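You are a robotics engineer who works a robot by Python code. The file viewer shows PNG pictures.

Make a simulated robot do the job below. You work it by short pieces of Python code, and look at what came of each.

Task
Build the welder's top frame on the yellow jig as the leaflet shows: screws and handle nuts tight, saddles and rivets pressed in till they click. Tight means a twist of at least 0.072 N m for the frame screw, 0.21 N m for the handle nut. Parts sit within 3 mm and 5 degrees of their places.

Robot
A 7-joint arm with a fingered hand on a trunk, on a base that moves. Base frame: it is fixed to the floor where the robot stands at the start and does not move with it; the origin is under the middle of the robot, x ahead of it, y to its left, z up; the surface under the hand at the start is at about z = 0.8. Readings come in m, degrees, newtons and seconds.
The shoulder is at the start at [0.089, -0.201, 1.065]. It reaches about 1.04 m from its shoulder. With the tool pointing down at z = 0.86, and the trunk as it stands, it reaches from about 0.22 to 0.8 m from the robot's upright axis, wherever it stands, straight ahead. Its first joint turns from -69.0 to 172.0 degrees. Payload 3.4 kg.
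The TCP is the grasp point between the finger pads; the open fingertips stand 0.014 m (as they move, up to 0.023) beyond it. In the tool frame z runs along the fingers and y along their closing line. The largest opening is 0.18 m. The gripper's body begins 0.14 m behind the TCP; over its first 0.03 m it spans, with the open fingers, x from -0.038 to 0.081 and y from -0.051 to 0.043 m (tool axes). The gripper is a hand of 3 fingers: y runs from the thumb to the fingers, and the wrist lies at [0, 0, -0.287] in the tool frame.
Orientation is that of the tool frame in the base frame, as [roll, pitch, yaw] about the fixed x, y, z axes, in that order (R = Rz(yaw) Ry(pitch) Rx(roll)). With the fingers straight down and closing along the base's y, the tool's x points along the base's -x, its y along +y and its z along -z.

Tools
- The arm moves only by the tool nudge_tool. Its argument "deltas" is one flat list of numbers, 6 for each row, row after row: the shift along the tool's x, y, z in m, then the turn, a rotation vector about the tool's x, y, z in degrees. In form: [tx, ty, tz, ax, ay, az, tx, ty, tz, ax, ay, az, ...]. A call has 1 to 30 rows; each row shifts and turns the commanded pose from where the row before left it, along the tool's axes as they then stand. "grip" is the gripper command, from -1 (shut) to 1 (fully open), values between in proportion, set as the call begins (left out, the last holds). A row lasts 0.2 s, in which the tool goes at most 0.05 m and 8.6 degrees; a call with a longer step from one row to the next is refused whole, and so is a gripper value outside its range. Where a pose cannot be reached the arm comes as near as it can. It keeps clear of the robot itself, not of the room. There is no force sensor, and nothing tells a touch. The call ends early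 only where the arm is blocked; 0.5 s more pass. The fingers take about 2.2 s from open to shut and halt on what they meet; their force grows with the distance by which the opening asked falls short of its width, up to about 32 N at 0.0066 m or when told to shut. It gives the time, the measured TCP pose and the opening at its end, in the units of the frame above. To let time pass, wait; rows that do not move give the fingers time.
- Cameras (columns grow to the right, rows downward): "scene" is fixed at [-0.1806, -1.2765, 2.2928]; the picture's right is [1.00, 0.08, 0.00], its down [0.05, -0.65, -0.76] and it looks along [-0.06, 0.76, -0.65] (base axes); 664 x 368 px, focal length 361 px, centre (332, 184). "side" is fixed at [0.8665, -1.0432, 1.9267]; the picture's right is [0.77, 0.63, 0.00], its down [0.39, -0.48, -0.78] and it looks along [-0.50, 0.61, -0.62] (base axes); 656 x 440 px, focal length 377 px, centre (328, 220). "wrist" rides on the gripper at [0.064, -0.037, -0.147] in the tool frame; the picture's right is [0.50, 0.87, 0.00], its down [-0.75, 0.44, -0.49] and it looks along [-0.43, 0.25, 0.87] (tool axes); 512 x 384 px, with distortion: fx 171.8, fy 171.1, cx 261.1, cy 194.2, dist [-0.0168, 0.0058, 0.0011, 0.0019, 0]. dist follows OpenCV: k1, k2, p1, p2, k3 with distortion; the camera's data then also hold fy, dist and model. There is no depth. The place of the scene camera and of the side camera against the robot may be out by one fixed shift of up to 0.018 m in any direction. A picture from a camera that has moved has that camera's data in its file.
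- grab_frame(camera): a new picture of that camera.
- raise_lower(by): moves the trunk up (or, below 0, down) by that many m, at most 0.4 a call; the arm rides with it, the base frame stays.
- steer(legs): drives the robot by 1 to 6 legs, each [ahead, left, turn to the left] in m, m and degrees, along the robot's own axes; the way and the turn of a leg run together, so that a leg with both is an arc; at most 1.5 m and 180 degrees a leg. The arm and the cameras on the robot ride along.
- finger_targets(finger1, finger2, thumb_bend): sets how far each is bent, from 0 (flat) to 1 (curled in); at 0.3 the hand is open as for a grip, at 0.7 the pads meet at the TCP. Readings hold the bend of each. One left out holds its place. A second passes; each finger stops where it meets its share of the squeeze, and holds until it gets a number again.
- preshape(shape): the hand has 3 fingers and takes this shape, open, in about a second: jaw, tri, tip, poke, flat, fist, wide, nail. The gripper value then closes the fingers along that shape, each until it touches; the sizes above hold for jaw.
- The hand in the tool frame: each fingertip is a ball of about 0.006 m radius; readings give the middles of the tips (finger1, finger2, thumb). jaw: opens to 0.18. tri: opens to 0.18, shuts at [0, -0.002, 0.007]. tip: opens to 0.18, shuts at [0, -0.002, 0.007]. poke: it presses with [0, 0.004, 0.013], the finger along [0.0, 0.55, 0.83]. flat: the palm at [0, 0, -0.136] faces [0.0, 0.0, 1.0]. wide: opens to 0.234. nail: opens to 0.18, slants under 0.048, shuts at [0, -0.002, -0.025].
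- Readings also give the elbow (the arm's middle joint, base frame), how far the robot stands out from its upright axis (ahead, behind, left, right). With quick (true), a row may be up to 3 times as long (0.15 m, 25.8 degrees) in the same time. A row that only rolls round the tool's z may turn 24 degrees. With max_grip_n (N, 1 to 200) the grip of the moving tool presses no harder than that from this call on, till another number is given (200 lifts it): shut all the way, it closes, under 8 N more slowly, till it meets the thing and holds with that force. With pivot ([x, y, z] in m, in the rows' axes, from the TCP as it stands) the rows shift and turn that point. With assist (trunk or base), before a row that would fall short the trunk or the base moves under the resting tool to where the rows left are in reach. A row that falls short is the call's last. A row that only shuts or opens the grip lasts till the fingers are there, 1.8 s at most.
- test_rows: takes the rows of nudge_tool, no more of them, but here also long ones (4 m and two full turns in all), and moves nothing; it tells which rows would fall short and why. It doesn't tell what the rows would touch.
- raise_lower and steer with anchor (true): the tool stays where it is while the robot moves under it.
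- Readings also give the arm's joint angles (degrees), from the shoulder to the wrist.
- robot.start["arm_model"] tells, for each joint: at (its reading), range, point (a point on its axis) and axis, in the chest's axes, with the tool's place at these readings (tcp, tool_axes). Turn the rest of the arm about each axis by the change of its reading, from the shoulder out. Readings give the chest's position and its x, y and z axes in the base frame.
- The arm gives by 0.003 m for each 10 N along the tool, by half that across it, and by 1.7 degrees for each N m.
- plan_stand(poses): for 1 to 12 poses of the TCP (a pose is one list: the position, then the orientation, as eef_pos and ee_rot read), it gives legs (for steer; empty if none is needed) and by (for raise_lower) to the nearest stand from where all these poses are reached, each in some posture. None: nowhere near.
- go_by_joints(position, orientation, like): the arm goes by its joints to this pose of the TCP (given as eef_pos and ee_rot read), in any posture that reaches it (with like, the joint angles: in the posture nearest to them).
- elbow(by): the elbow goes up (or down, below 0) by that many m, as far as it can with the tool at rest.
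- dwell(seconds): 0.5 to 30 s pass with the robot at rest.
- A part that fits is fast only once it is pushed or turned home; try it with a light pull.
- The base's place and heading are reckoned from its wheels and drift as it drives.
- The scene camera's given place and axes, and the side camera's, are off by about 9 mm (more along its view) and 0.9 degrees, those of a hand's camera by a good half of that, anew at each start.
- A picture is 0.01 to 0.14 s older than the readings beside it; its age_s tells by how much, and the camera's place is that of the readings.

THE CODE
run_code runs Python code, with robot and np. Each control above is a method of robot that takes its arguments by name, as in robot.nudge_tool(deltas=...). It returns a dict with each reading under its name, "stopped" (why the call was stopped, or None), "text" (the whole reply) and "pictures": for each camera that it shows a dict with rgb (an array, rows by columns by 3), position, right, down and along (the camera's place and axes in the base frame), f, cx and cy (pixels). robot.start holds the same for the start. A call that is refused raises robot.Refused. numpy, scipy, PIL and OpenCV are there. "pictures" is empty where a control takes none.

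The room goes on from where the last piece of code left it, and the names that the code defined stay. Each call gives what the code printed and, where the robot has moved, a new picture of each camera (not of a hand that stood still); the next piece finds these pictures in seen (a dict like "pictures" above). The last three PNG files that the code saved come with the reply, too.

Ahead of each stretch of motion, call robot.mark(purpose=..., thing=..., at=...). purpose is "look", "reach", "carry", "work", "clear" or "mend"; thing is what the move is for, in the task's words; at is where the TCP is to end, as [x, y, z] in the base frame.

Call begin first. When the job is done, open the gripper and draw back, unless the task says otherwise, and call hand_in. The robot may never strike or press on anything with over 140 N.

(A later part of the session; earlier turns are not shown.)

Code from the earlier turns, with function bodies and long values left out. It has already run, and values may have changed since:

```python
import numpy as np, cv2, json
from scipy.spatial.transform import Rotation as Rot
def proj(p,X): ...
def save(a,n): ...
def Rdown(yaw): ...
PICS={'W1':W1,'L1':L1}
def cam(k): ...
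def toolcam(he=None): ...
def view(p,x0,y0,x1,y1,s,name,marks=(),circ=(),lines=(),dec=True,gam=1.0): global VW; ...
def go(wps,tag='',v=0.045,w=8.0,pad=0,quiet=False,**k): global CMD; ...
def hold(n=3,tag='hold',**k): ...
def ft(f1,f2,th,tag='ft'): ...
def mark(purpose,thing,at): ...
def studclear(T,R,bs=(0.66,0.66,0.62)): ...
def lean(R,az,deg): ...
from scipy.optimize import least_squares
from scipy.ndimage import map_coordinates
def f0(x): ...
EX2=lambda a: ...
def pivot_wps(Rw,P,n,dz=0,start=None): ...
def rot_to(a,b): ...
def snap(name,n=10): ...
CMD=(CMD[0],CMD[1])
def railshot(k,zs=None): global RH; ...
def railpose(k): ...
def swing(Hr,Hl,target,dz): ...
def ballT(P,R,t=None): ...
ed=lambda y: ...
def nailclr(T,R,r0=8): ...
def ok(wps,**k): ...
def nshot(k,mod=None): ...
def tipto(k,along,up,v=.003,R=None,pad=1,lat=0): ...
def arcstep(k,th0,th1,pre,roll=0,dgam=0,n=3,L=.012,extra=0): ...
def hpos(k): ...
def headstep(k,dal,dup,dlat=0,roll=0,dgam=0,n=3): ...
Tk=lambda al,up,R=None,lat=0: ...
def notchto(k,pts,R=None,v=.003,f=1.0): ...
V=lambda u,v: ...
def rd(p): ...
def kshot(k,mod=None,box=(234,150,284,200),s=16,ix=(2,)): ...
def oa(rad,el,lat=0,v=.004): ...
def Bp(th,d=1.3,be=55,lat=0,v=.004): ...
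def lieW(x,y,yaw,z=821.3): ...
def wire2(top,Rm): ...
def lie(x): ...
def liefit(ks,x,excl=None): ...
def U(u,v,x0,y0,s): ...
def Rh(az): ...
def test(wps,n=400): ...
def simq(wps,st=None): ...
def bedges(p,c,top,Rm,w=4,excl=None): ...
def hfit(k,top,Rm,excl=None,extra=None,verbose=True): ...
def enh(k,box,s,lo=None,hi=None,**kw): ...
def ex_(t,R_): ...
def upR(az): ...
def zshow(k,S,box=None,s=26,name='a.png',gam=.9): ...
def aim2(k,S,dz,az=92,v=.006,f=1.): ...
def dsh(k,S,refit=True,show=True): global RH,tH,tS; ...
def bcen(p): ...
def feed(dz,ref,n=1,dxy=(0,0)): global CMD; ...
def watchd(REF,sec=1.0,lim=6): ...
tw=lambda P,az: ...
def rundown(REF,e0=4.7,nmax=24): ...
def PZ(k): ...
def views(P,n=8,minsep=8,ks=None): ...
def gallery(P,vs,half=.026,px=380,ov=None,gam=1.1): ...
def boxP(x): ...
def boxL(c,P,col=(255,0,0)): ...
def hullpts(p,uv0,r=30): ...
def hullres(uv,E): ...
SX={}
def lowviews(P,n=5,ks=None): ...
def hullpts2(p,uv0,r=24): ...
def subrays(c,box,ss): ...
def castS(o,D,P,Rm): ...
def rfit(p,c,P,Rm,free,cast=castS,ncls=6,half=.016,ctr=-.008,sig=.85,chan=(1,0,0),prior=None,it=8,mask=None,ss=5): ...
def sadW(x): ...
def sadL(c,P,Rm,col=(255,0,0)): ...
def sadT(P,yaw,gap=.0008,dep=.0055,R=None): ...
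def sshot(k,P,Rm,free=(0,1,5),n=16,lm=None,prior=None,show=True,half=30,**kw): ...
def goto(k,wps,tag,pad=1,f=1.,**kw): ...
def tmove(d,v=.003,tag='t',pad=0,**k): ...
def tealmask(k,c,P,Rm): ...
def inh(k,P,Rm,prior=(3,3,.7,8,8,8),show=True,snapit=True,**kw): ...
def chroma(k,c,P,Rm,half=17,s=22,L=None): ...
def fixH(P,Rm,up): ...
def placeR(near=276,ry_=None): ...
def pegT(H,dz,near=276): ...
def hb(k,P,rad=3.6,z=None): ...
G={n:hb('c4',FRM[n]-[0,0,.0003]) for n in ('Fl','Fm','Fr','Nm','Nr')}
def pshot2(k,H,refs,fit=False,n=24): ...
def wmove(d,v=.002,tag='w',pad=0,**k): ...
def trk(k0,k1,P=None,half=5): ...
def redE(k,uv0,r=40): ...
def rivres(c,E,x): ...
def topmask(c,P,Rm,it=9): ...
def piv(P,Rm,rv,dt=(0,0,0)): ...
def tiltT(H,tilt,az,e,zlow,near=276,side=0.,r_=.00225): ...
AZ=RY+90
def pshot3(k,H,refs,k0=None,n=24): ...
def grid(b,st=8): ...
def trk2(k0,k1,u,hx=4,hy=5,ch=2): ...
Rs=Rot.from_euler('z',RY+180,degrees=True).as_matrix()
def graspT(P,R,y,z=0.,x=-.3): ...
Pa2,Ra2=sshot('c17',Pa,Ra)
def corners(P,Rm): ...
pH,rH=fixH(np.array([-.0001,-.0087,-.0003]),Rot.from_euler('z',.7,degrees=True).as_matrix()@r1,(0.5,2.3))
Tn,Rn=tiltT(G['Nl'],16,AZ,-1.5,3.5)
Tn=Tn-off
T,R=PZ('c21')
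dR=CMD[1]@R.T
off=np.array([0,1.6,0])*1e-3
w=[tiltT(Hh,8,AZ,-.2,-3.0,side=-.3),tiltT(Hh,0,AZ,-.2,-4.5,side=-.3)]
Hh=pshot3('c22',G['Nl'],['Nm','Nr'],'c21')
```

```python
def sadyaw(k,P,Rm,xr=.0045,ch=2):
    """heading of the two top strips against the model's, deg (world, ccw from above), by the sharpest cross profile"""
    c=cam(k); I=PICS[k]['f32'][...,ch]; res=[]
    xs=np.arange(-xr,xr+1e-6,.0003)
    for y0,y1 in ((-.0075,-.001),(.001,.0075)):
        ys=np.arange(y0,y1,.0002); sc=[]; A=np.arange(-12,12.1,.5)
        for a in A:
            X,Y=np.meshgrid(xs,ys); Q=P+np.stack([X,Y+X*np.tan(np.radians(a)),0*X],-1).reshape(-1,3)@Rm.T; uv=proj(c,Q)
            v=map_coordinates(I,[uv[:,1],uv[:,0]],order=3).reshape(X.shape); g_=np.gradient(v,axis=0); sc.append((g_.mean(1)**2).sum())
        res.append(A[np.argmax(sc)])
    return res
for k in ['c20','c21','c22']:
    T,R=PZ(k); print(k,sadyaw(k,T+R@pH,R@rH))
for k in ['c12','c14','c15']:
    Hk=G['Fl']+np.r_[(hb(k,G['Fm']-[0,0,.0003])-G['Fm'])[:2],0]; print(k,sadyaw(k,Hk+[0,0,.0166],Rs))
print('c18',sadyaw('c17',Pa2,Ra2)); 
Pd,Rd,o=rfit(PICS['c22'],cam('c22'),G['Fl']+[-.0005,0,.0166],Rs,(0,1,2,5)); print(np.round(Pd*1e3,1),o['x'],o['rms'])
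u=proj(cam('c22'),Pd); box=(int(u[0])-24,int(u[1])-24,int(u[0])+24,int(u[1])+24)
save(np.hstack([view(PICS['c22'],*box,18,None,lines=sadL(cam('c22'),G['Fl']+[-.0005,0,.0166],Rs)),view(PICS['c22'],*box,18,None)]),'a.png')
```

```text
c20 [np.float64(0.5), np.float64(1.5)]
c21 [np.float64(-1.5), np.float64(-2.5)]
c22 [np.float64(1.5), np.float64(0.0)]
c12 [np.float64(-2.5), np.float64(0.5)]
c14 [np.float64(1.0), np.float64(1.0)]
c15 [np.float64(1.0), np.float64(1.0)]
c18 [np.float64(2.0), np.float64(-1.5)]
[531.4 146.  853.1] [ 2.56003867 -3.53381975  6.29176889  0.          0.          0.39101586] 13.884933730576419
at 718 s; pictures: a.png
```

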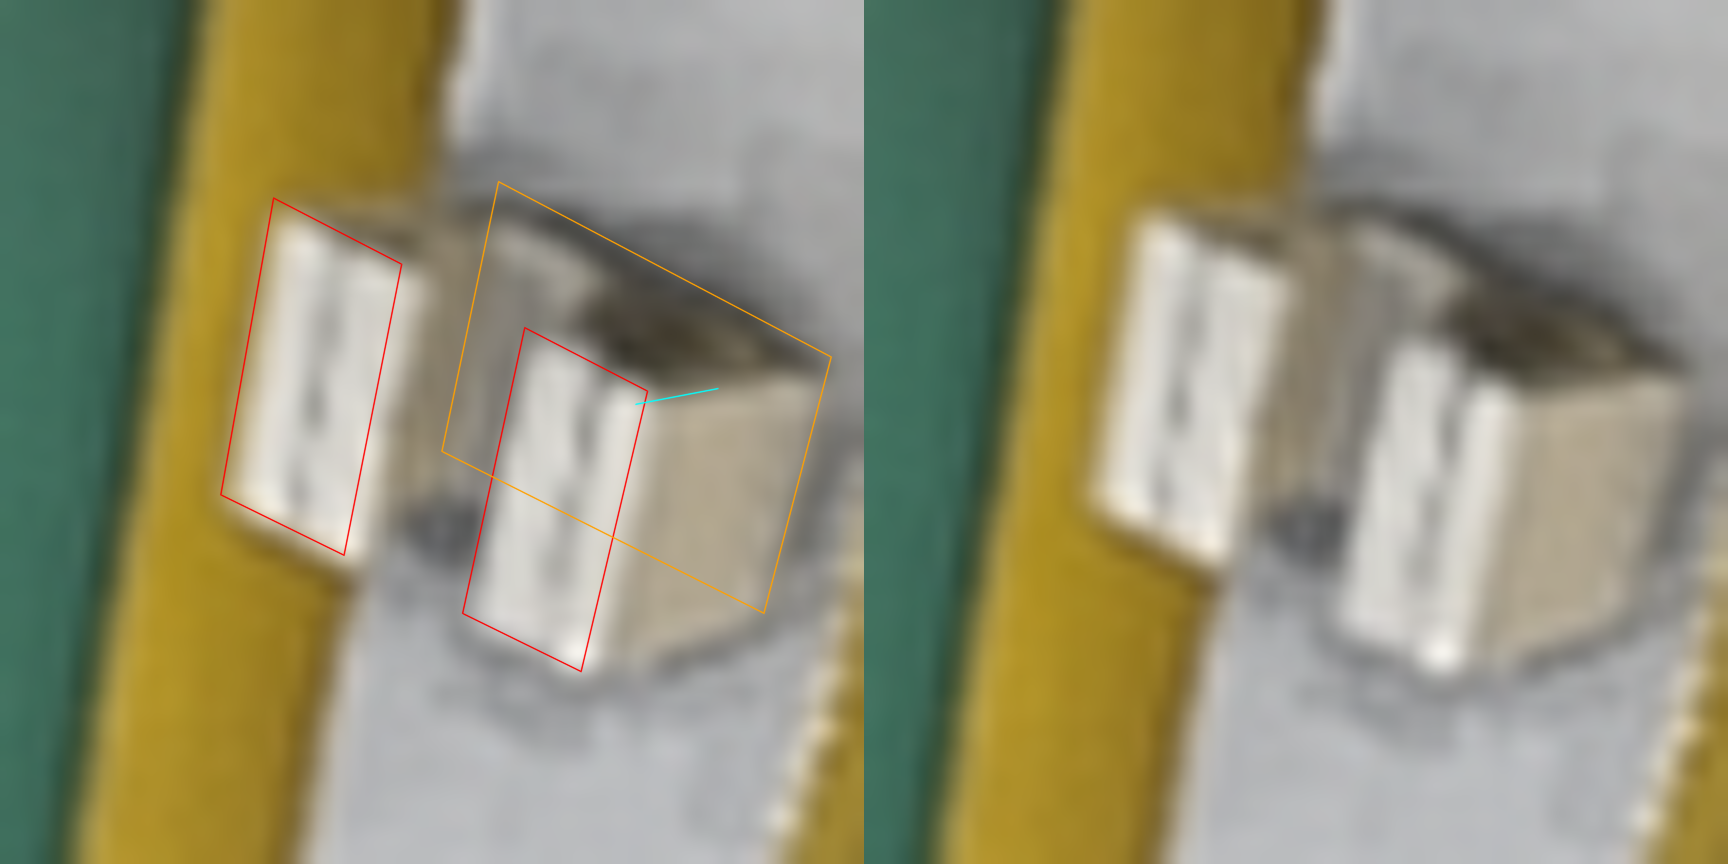

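```python
mark('work','white saddle',CMD[0]-[0,0,.0105]); wmove([-.5,0,-10.5],v=.0015,pad=1)
Hh=pshot3('c23',G['Nl'],['Nm','Nr'],'c22')
def seatview(ks,H,ref,Rs=Rs):
    ims=[]
    for k in ks:
        c=cam(k); Hk=H+np.r_[(hb(k,G[ref]-[0,0,.0003])-G[ref])[:2],0]; P=Hk+[0,0,.0166]; u=proj(cam(ks[0]),P)
        ims.append(view(PICS[k],int(u[0])-20,int(u[1])-20,int(u[0])+20,int(u[1])+20,15,None,gam=.8,lines=sadL(c,P,Rs))); print(k,'yaw',sadyaw(k,P,Rs))
    a,b=ks[-2:]
    for dy in (.005,-.005):
        X=P+Rs@np.array([.007,dy,0]); u=proj(cam(a),X); print(a,b,'seen',trk2(a,b,u,3,3),'if fast',np.round(proj(cam(b),X)-u,2))
    save(np.hstack(ims),'a.png')
seatview(['c22','c23'],G['Nl'],'Nm')
```

```text
t 719.8 pos [421.8 138.3 846.8] w 0.009 q [-56 135  39 110 -76  58  86] err [0.  2.5 7.2] [ 0.09 -0.43 -0.17]
c23 t 719.8 ref [[-0.4, 0.3], [-0.2, 0.3]] peg-hole [ 0.8  0.4 -9.2] lean [-0.2 -0.1] yaw -0.1 pose-cmd [0.8 2.  5.8] [[6.1, 4.0, 7.9], [-5.0, 2.6, 6.2], [-0.3, -18.6, 8.8]]
  e -0.86 side -0.33 zlow -9.17 tilt 0.2 shift px [0.37 1.76]
c22 yaw [np.float64(0.0), np.float64(-0.5)]
c23 yaw [np.float64(1.0), np.float64(-0.5)]
c22 c23 seen [0.26 2.03] if fast [-0.35  1.77]
c22 c23 seen [0.89 1.67] if fast [-0.07  1.91]
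at 720 s; pictures: scene, wrist, side, a.png
```

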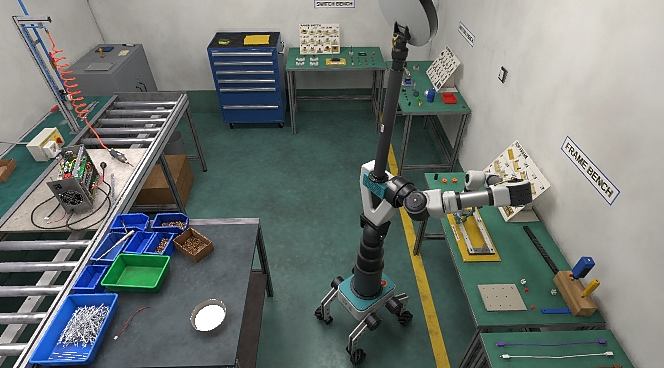

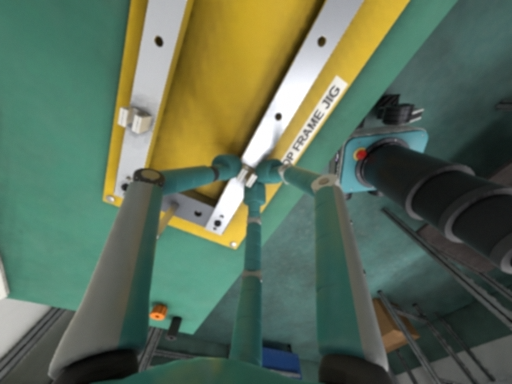

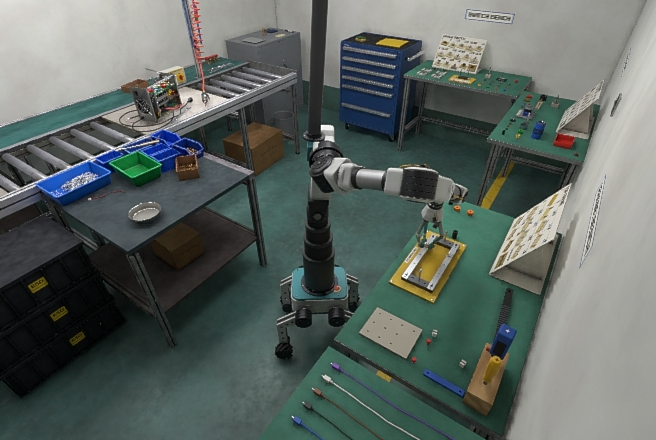

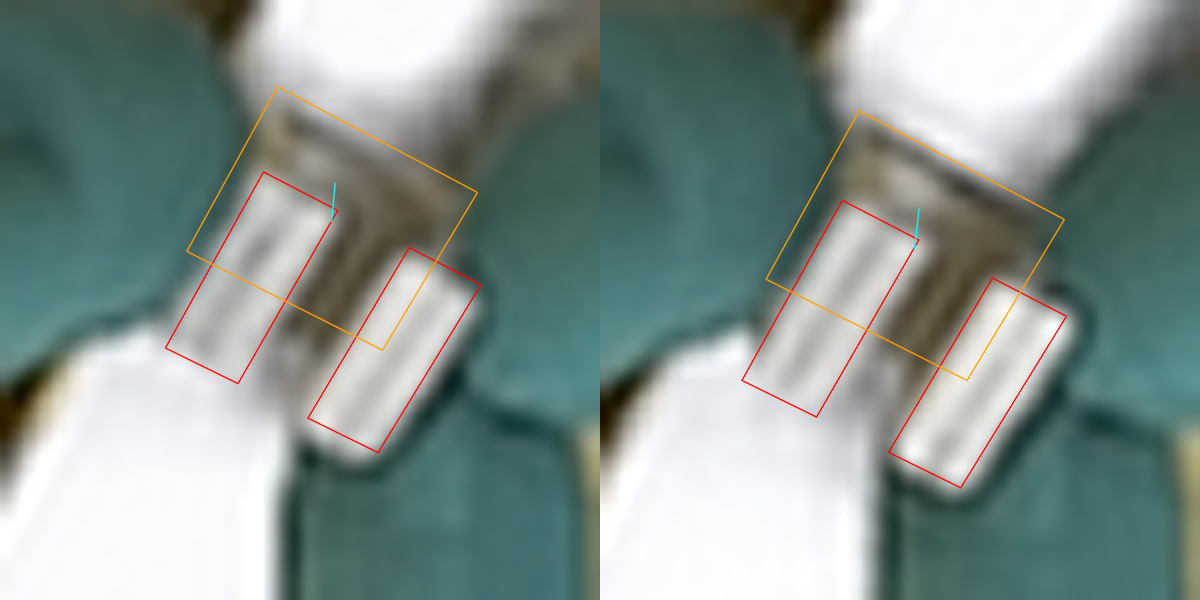

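```python
mark('work','white saddle',CMD[0]+[0,0,.0108]); wmove([0,0,10.8],v=.003,pad=1)
Hh=pshot3('c24',G['Nl'],['Nm','Nr'],'c23'); seatview(['c23','c24'],G['Nl'],'Nm')
```

```text
t 720.9 pos [423.5 137.6 850. ] w 0.0098 q [-56 134  39 110 -75  58  86] err [ 1.7  1.8 -0.4] [ 0.05 -0.03 -0.17]
c24 t 720.9 ref [[-0.4, 0.0], [-0.1, -0.2]] peg-hole [ 0.8 -0.3 -5.6] lean [0.2 0. ] yaw -0.0 pose-cmd [ 1.   1.1 -1.3] [[6.5, 3.7, 9.3], [-5.7, 3.3, 7.1], [-0.2, -20.4, 8.2]]
  e -0.76 side 0.35 zlow -5.57 tilt 0.2 shift px [-0.37 -0.49]
c23 yaw [np.float64(1.0), np.float64(-0.5)]
c24 yaw [np.float64(0.0), np.float64(-0.5)]
c23 c24 seen [-0.13 -1.25] if fast [-0.18 -0.59]
c23 c24 seen [-0.41 -0.72] if fast [-0.38 -0.7 ]
at 721 s; pictures: scene, wrist, side, a.png
```

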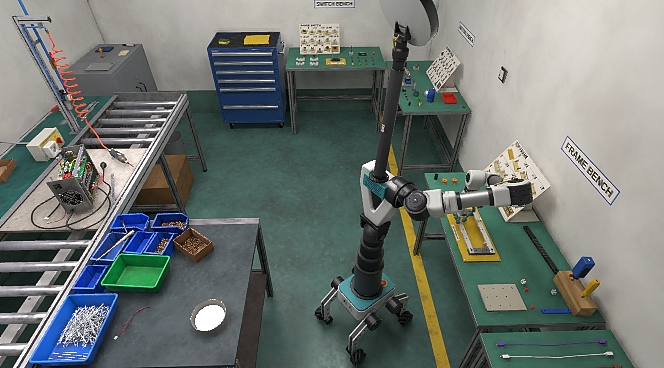

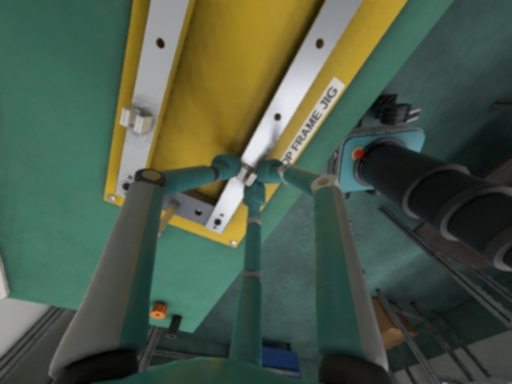

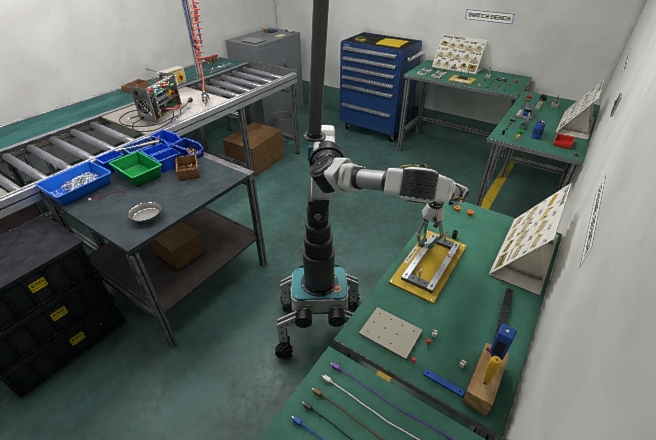

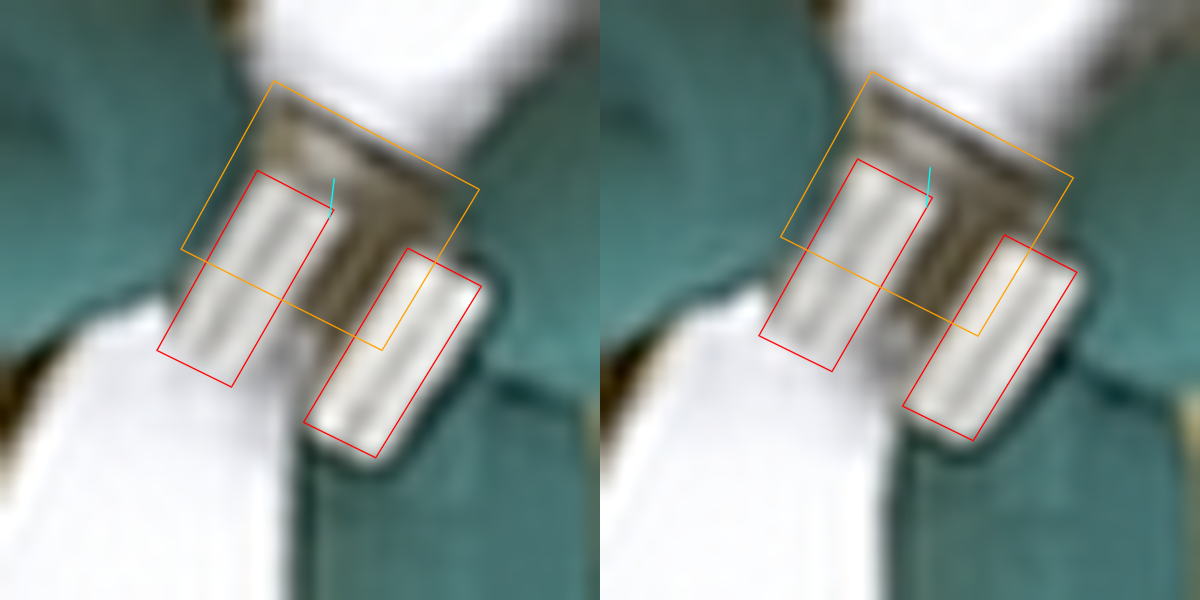

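```python
Pb,Rb=sadW(SX['b']); Rg=Rdown(201.7); Tg,_=graspT(Pb,Rg,-13.4,24); Tg=Tg-[.0003,.001,0]
T0=CMD[0]+CMD[1]@[0,.003,0]+[0,0,.002]
w=[(T0,CMD[1],.004),(T0+[0,0,.028],CMD[1],.02),(np.array([.50,.07,.898]),Rdown(258)),(np.array([.58,-.02,.898]),Rdown(238)),(Tg+[-.01,.035,.025],Rdown(205)),(Tg,Rg,.025)]
print(ok(w)); simq(w)
def pathclear(w,n=8):
    P=[CMD[:2]]+[x[:2] for x in w]; m=1e9
    for (a,A),(b,B) in zip(P[:-1],P[1:]):
        rv=Rot.from_matrix(A.T@B).as_rotvec()
        for t in np.linspace(0,1,n): m=min(m,np.min(studclear(a+(b-a)*t,A@Rot.from_rotvec(rv*t).as_matrix(),bs=(.7,.7,.58))))
    return m
print(pathclear(w))
```

```text
True
[419 135 853] [-56 134  39 110 -74  59  85] e 0.0000 elbow [ 0.48 -0.17  1.32] min z 1.32 wrist [0.43 0.14 1.14]
[419 135 881] [-53 133  40 110 -72  62  84] e 0.0000 elbow [ 0.47 -0.18  1.33] min z 1.33 wrist [0.43 0.14 1.17]
[500  70 898] [-45 121  34 107 -75  67  89] e 0.0000 elbow [ 0.46 -0.26  1.32] min z 1.32 wrist [0.5  0.07 1.19]
[580 -20 898] [-38 109  28  99 -78  73  92] e 0.0000 elbow [ 0.44 -0.33  1.28] min z 1.28 wrist [ 0.58 -0.02  1.19]
[ 645 -171  874] [-28  86  30  88 -93  88 103] e 0.0000 elbow [ 0.39 -0.42  1.18] min z 1.18 wrist [ 0.65 -0.17  1.16]
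[ 655 -206  849] [-29  82  31  84 -96  88 101] e 0.0000 elbow [ 0.37 -0.42  1.15] min z 1.15 wrist [ 0.66 -0.21  1.14]
62.1
at 721 s; pictures: scene, wrist, side
```

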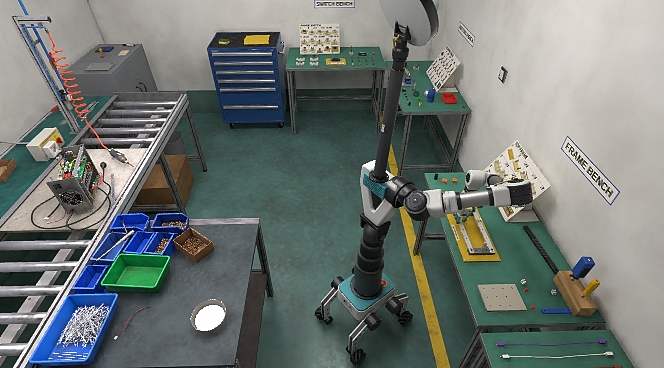

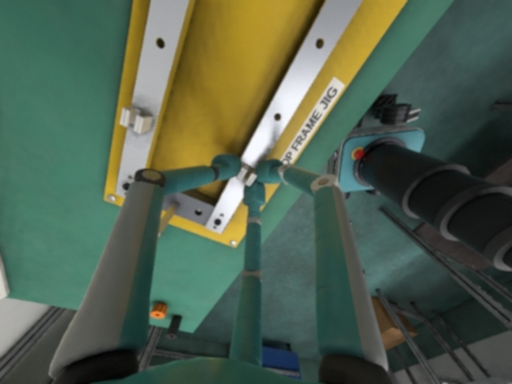

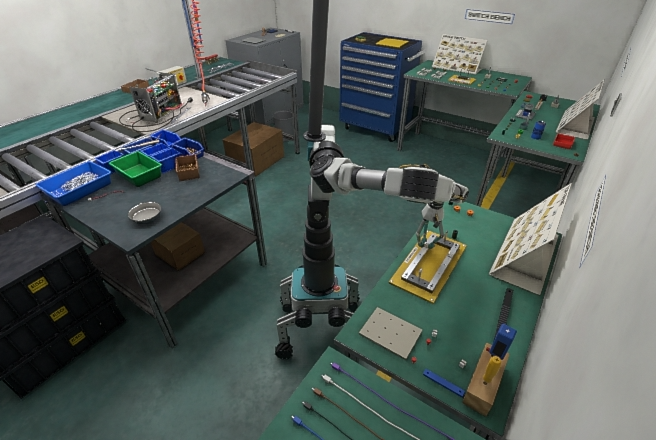

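```python
mark('clear','white saddle',T0+[0,0,.028]); ft(.70,.70,.59)
mark('reach','white saddle',w[-1][0]); go(w,'tob',pad=1)
Pb,Rb=sshot('c25',Pb,Rb)
```

```text
t 721.8 None w 0.0161 bend [0.69, 0.7, 0.62] tips [[7.9, 3.0, 7.1], [-5.7, 3.3, 7.1], [0.8, -25.6, 7.7]] err [0.  2.3 0.8]
t 725.7 pos [ 656.2 -205.1  853.7] w 0.0202 q [-27  80  32  86 -99  90 102] err [0.9 0.9 4.3] [-0.19 -0.35 -0.08]
c25 top [ 660.3 -218.1  825.4] yaw 21.4 x [-0.7 -0.5  0.   0.   0.  -0.3] rms 13.7 in tool [  0.4 -13.4  27.4] pose-cmd [0.3 0.6 3.4] [[6.3, 3.5, 8.5], [-6.0, 4.0, 7.2], [-0.4, -30.9, 7.7]]
at 726 s; pictures: scene, wrist, side, a.png
```

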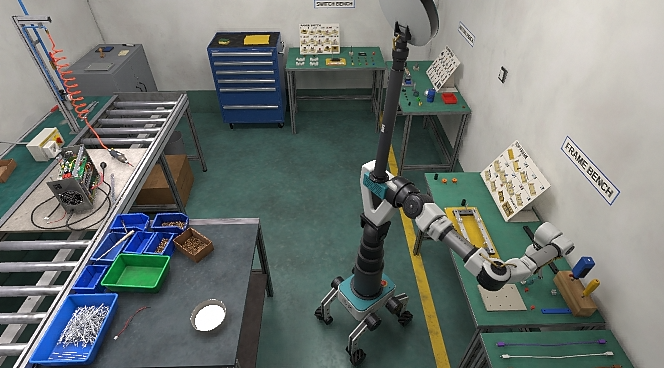

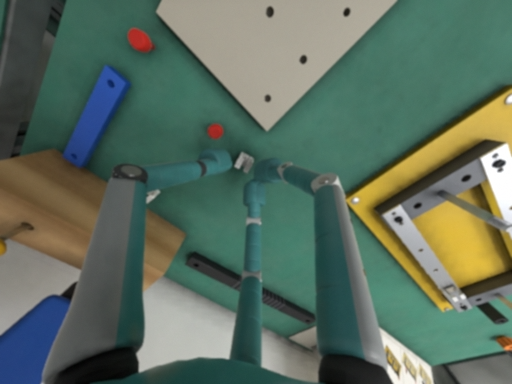

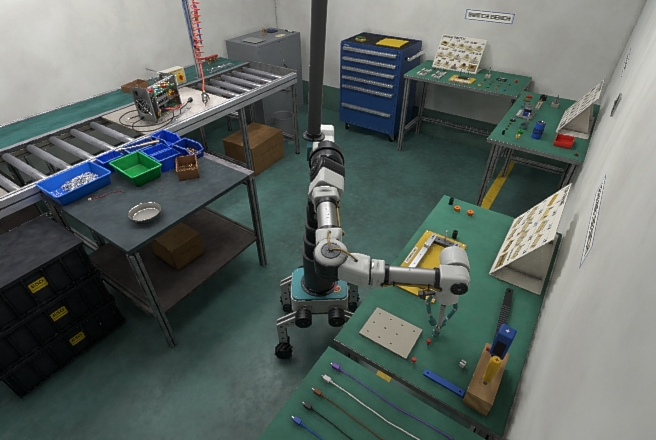

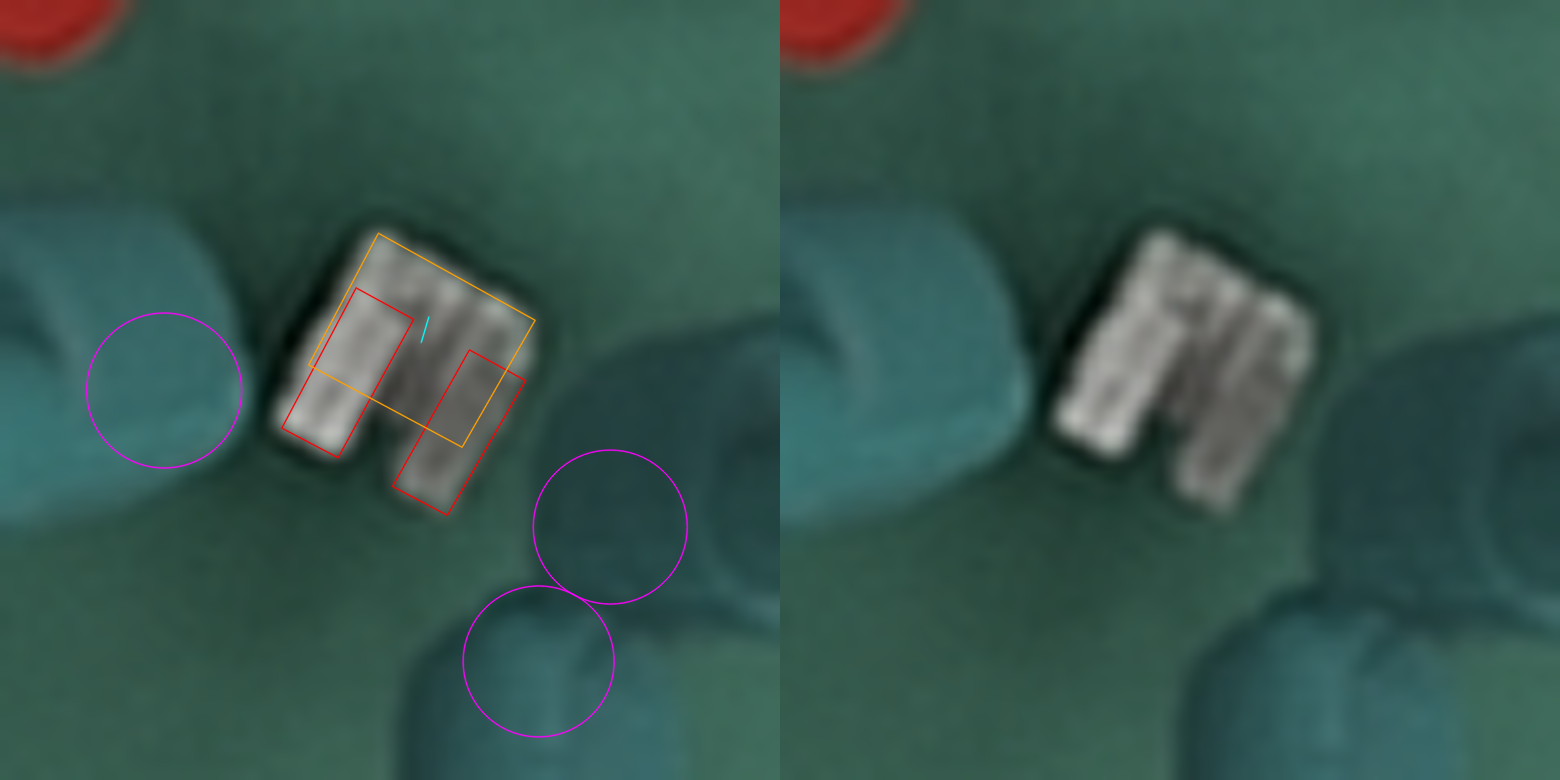

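```python
Rg=Rdown(201.4)
w=[graspT(Pb,Rg,-13.2,12)+(.012,),graspT(Pb,Rg,-12.6,0)+(.006,)]
mark('reach','white saddle',w[-1][0]); goto('c25',w,'down',pad=1)
Pb2,Rb2=sshot('c26',Pb,Rb)
```

```text
t 727.1 pos [ 655.8 -203.7  825.7] w 0.0202 q [-27  81  28  85 -98  86 101] err [0.7 3.4 3.7] [ 0.18 -0.05 -0.04]
c26 top [ 660.  -217.9  825.4] yaw 20.2 x [-0.2  0.2  0.   0.   0.  -1.2] rms 11.2 in tool [  0.4 -13.2  -0.5] pose-cmd [0.5 1.5 2.9] [[6.3, 3.5, 8.5], [-6.0, 4.0, 7.2], [-0.4, -30.9, 7.7]]
at 727 s; pictures: scene, wrist, side, a.png
```

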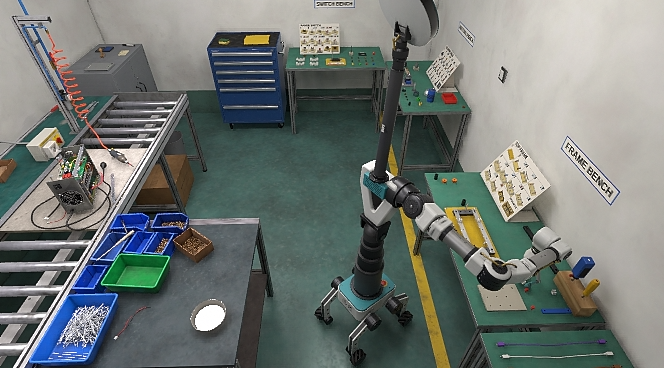

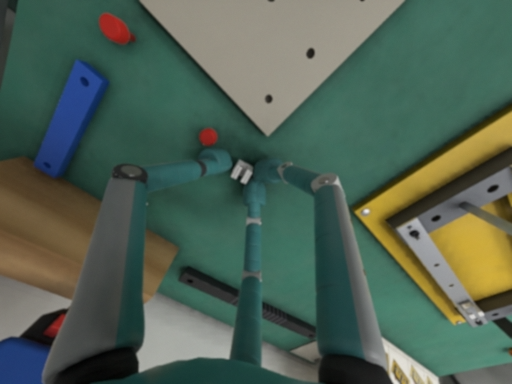

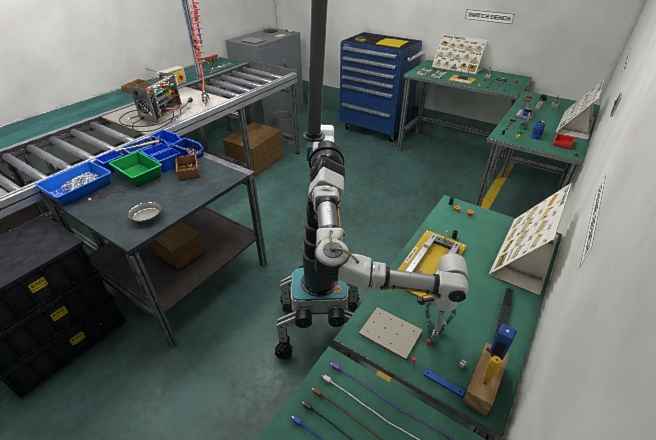

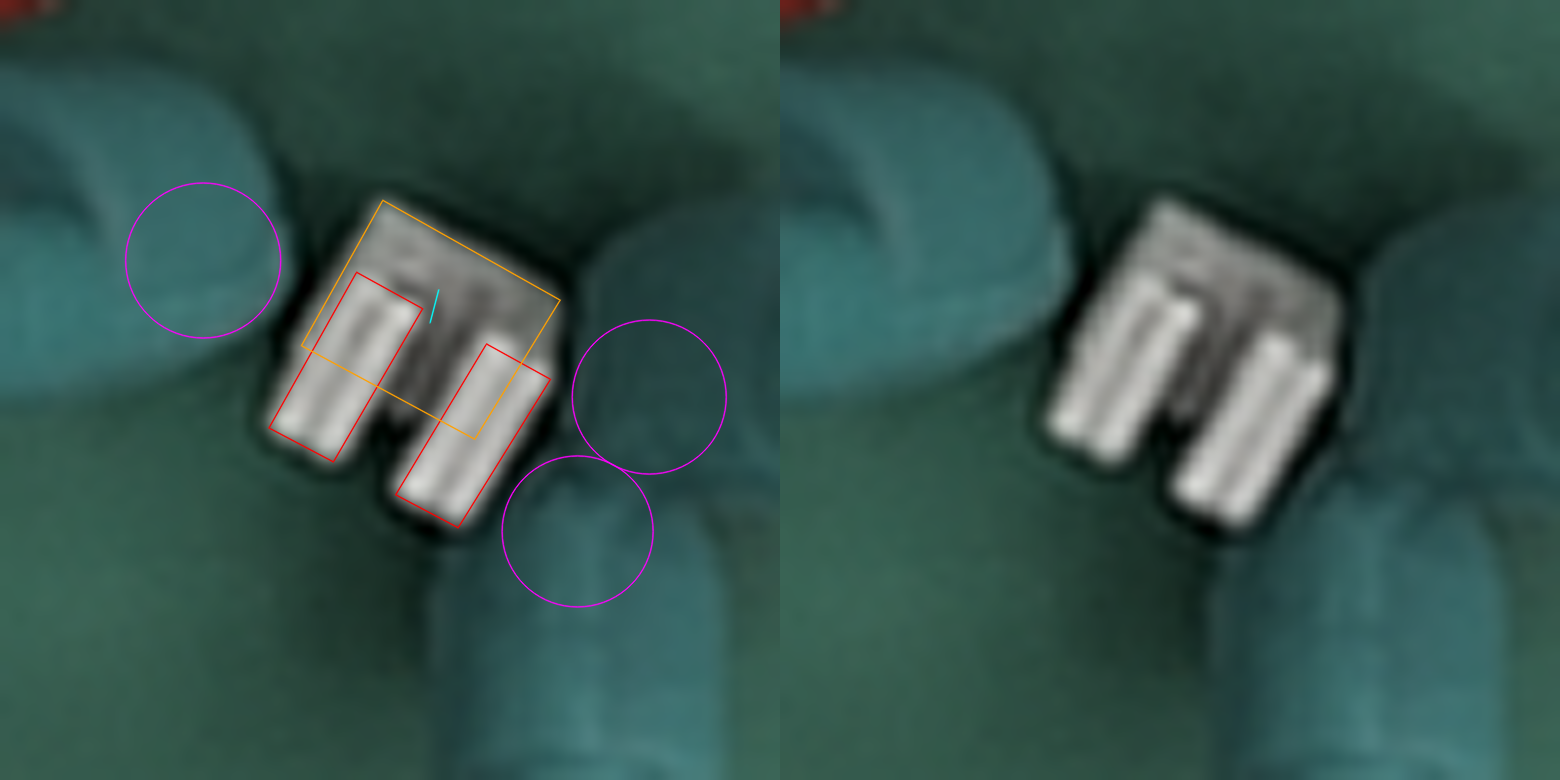

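```python
c=toolcam(); T,R=PZ('c26'); p1=R.T@(Pb2-T); r1=R.T@Rb2
ft(.70,.70,.67); hold(2)
def inhand(k0,k1,p1,r1):
    pb,rb=inh(k0,p1,r1,snapit=False,show=False)
    P,Rm=inh(k1,p1+[0,-.0088-p1[1],0],r1,snapit=k1 not in PICS)
    P=P-(pb-p1); Rm=Rm@rb.T@r1
    for n_,X in corners(p1,r1).items():
        u=proj(toolcam(),X); sh=proj(toolcam(),corners(P,Rm)[n_])-u
        g=lambda k:PICS[k]['f32'][...,0].astype(np.float32); yy,xx=np.mgrid[-2.5:2.6:.5,-2.5:2.6:.5]; a=map_coordinates(g(k0),[yy+u[1],xx+u[0]],order=3)
        r=least_squares(lambda x:(map_coordinates(g(k1),[yy+u[1]+x[1],xx+u[0]+x[0]],order=3)*x[2]+x[3]-a).ravel(),[sh[0],sh[1],1,0],loss='soft_l1',f_scale=8)
        print('  ',n_,'seen',np.round(r.x[:2],2),'model',np.round(sh,2))
    print('unbiased top',np.round(P*1e3,1),'up',np.round(np.degrees(Rm[:2,2]),1),'yaw %.1f'%((np.degrees(np.arctan2(Rm[1,0],Rm[0,0]))+90)%180-90),'peg',np.round((P-Rm[:,2]*.0244)*1e3,1)); return P,Rm
pH,rH=inhand('c26','c27',p1,r1)
```

```text
t 728.4 None w 0.0119 bend [0.7, 0.69, 0.64] tips [[6.0, 4.1, 7.8], [-6.9, 4.0, 8.3], [-1.0, -21.9, 7.9]] err [0.6 3.4 3.6]
t 729.0 w 0.0113 tips [[6.0, 3.0, 8.2], [-6.5, 3.2, 7.8], [-0.1, -23.2, 8.9]] err [0.6 3.4 3.7]
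c26 top [  0.3 -13.1  -0.5] up [-0.6  1.8] yaw 1.8 peg [  0.6 -13.8  23.9] sd [0.3 0.1 0.6 0.8 0.9 0.7] rms 11.7 [[6.0, 3.0, 8.2], [-6.5, 3.2, 7.8], [-0.1, -23.2, 8.9]]
c27 top [ 0.2 -9.6 -0.7] up [-0.9  2.6] yaw 0.6 peg [  0.6 -10.7  23.7] sd [0.3 0.2 0.6 1.2 1.1 0.7] rms 13.9 [[6.0, 3.0, 8.2], [-6.5, 3.2, 7.8], [-0.1, -23.2, 8.9]]
   topL seen [3.04 1.66] model [3.25 1.72]
   topR seen [3.21 1.98] model [3.17 2.  ]
   baseL seen [2.12 1.3 ] model [2.63 1.72]
   far seen [3.37 1.46] model [2.91 1.61]
   edge seen [2.87 1.36] model [2.67 1.54]
unbiased top [ 0.3 -9.7 -0.7] up [-0.2  1.1] yaw 0.1 peg [  0.4 -10.2  23.7]
at 729 s; pictures: scene, wrist, side, a.png
```

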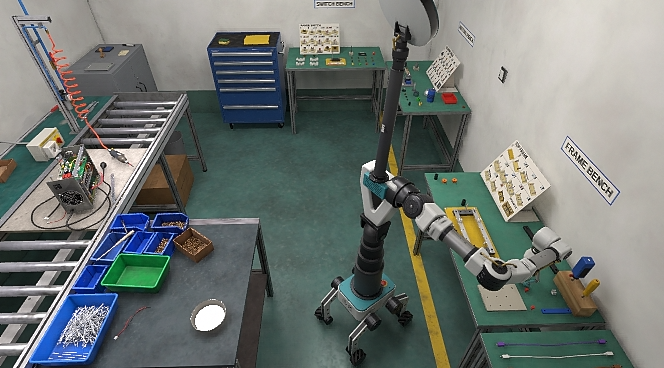

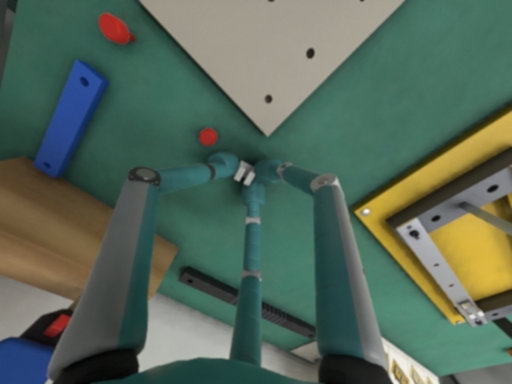

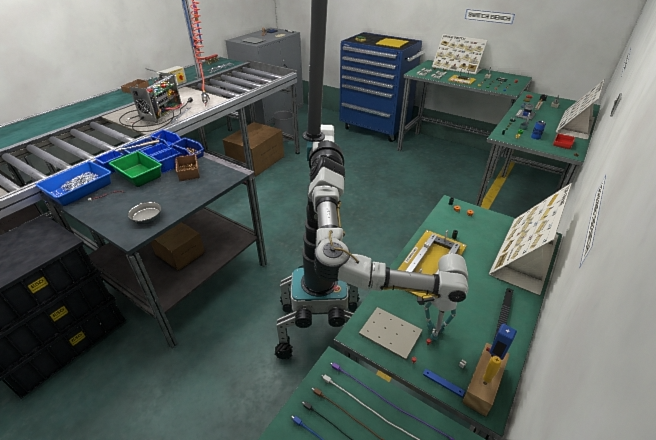

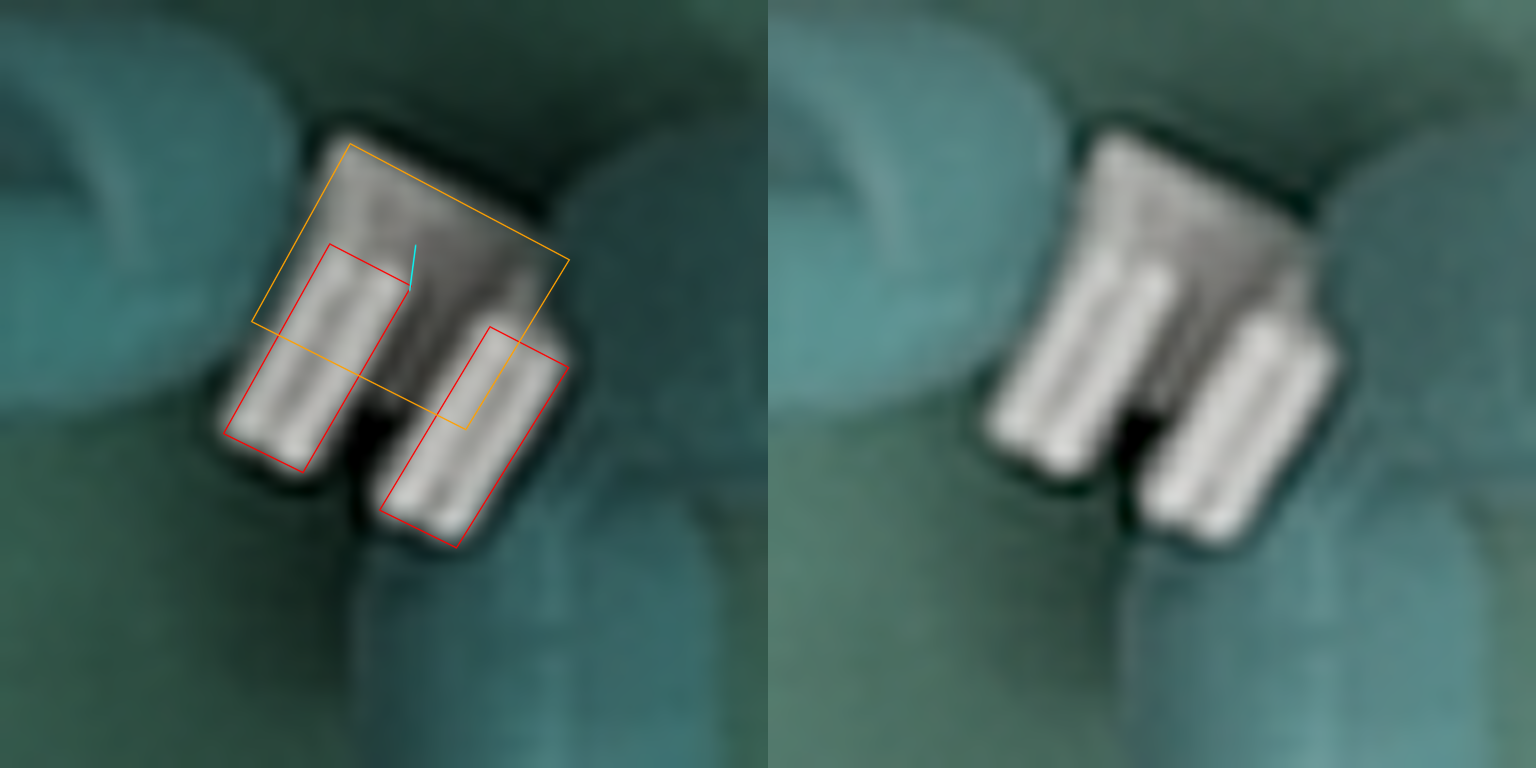

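```python
pH,rH=fixH(pH,rH,(0,2.8)); print(np.round((pH-rH[:,2]*.0244)*1e3,1))
Tn,Rn=tiltT(G['Nr'],16,AZ,-1.5,3.5); Tn=Tn-np.array([.1,1.6,0])*1e-3
w=[(CMD[0]+[0,0,.012],CMD[1],.008),(CMD[0]+[-.003,0.012,.05],CMD[1],.025),(np.array([.585,-.02,.898]),lean(Rdown(240),AZ,5)),(Tn+[.02,.003,.028],Rn),(Tn+[0,0,.012],Rn,.02),(Tn,Rn,.008)]
print(ok(w),pathclear(w)); simq(w)
if ok(w) and pathclear(w)>35:
    mark('carry','white saddle',Tn); go(w,'toNr',pad=1)
    Hh=pshot3('c28',G['Nr'],['Nm','Fr'],'c27')
```

```text
[  0.3 -10.9  23.7]
True 37.5
[ 655 -207  834] [-26  83  26  84 -96  85 101] e 0.0000 elbow [ 0.38 -0.43  1.16] min z 1.16 wrist [ 0.66 -0.21  1.12]
[ 652 -195  872] [-25  83  29  86 -95  90 103] e 0.0000 elbow [ 0.38 -0.43  1.16] min z 1.16 wrist [ 0.65 -0.2   1.16]
[585 -20 898] [-37 108  29 103 -84  71  95] e 0.0000 elbow [ 0.44 -0.34  1.28] min z 1.18 wrist [ 0.56 -0.02  1.18]
[448  19 883] [-39 116  30 130 -99  67  96] e 0.0000 elbow [ 0.45 -0.3   1.32] min z 1.28 wrist [0.38 0.01 1.16]
[428  16 867] [ -42  117   30  133 -102   66  102] e 0.0000 elbow [ 0.45 -0.29  1.31] min z 1.31 wrist [0.36 0.01 1.15]
[428  16 855] [ -44  118   30  132 -104   65  103] e 0.0000 elbow [ 0.46 -0.29  1.31] min z 1.31 wrist [0.36 0.01 1.13]
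t 733.1 pos [427.5  17.4 857. ] w 0.0112 q [ -42  118   29  133 -104   65  103] err [-0.7  1.8  2.1] [ 0.14  0.06 -0.2 ]
c28 t 733.1 ref [[0.5, 0.2], [0.2, 0.3]] peg-hole [ 0.7 -0.1  5.6] lean [-15.7  -1.6] yaw -0.1 pose-cmd [-0.2  1.6  1.5] [[6.0, 3.0, 8.2], [-6.5, 3.2, 7.8], [-0.1, -23.2, 8.9]]
  e -0.74 side 0.12 zlow 5.03 tilt 15.9 shift px [ 0.04 -0.07]
at 733 s; pictures: scene, wrist, side, a.png
```

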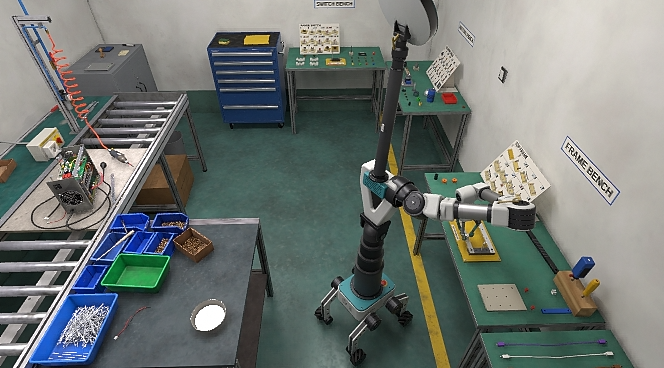

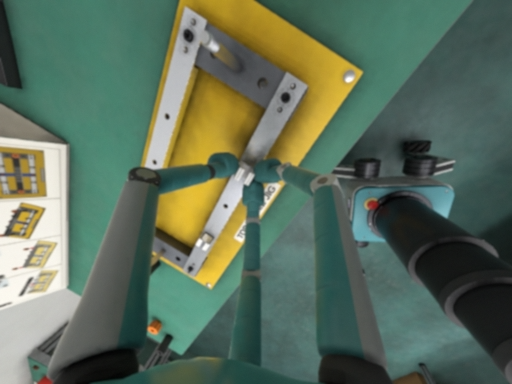

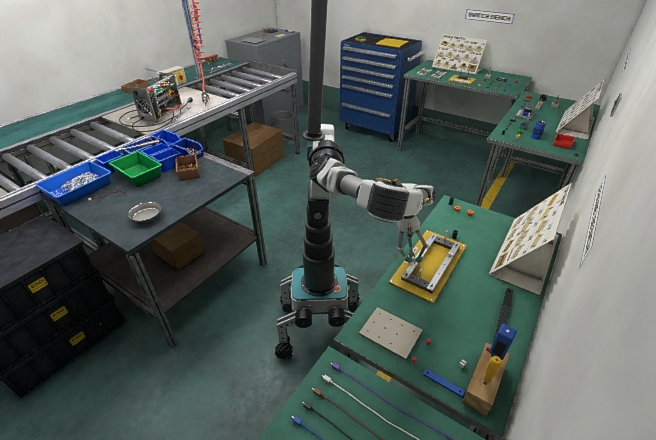

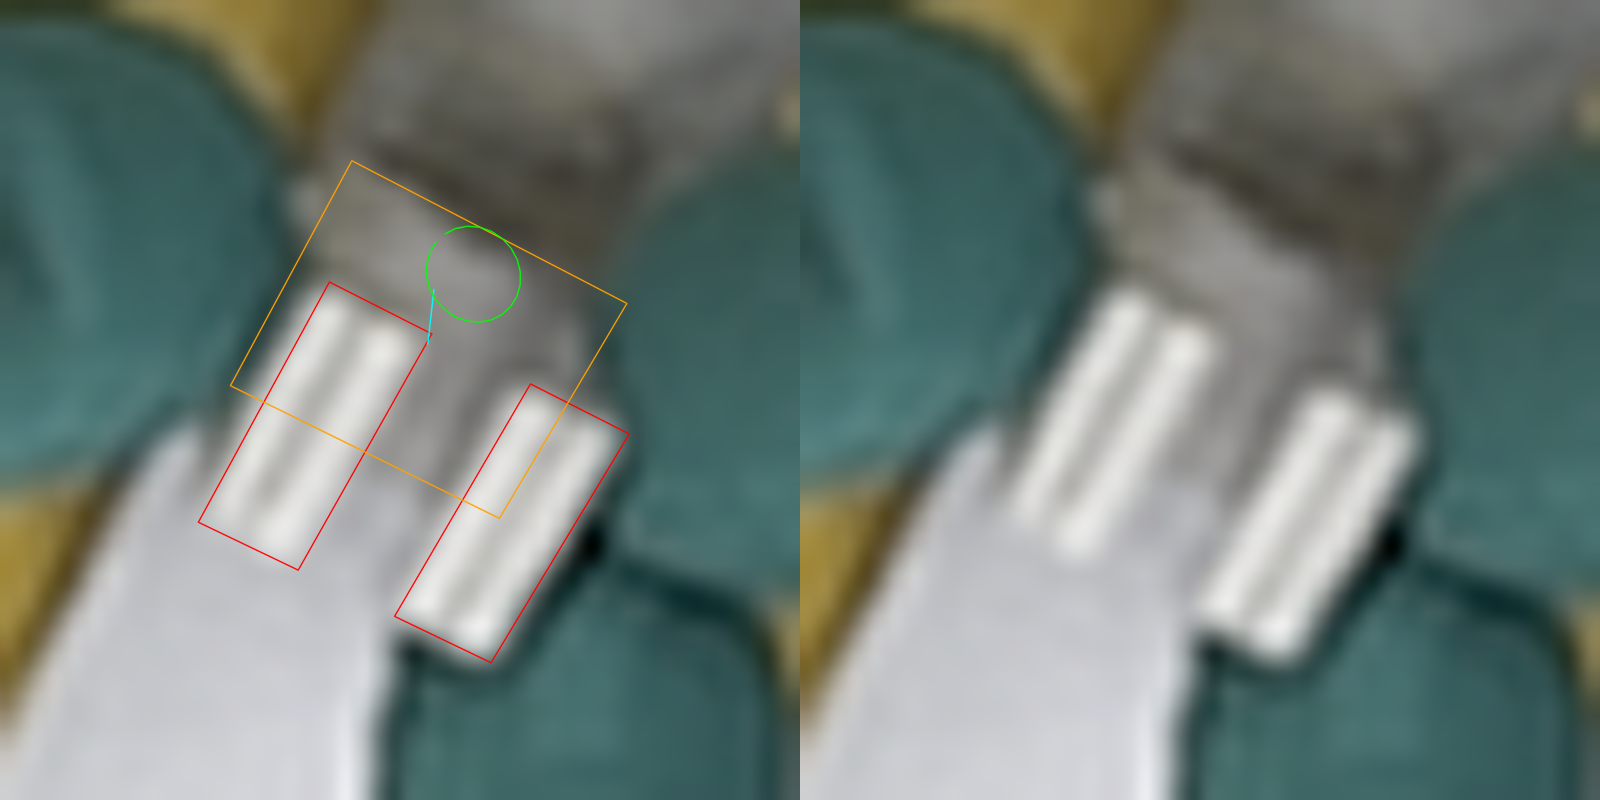

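```python
w=[tiltT(Hh,16,AZ,-1.3,-1.5,side=0)+(.0025,),tiltT(Hh,16,AZ,1.0,-2.5,side=0)+(.001,)]
mark('carry','white saddle',w[-1][0]); goto('c28',w,'dip',pad=1)
Hh=pshot3('c29',G['Nr'],['Nm','Fr'],'c28')
```

```text
t 734.5 pos [427.3  17.8 848.8] w 0.01 q [ -44  119   29  133 -105   65  105] err [0.8 2.2 1.5] [-0.2  -0.42 -0.21]
c29 t 734.5 ref [[0.1, 0.2], [-0.1, 0.4]] peg-hole [ 1.2 -0.8 -1.7] lean [-16.1  -1.1] yaw -0.1 pose-cmd [1.5 1.  1.6] [[6.5, 5.5, 6.7], [-4.7, 5.4, 7.9], [-0.1, -18.0, 8.1]]
  e -1.12 side 0.92 zlow -2.30 tilt 16.4 shift px [4.83 1.88]
at 735 s; pictures: scene, wrist, side, a.png
```

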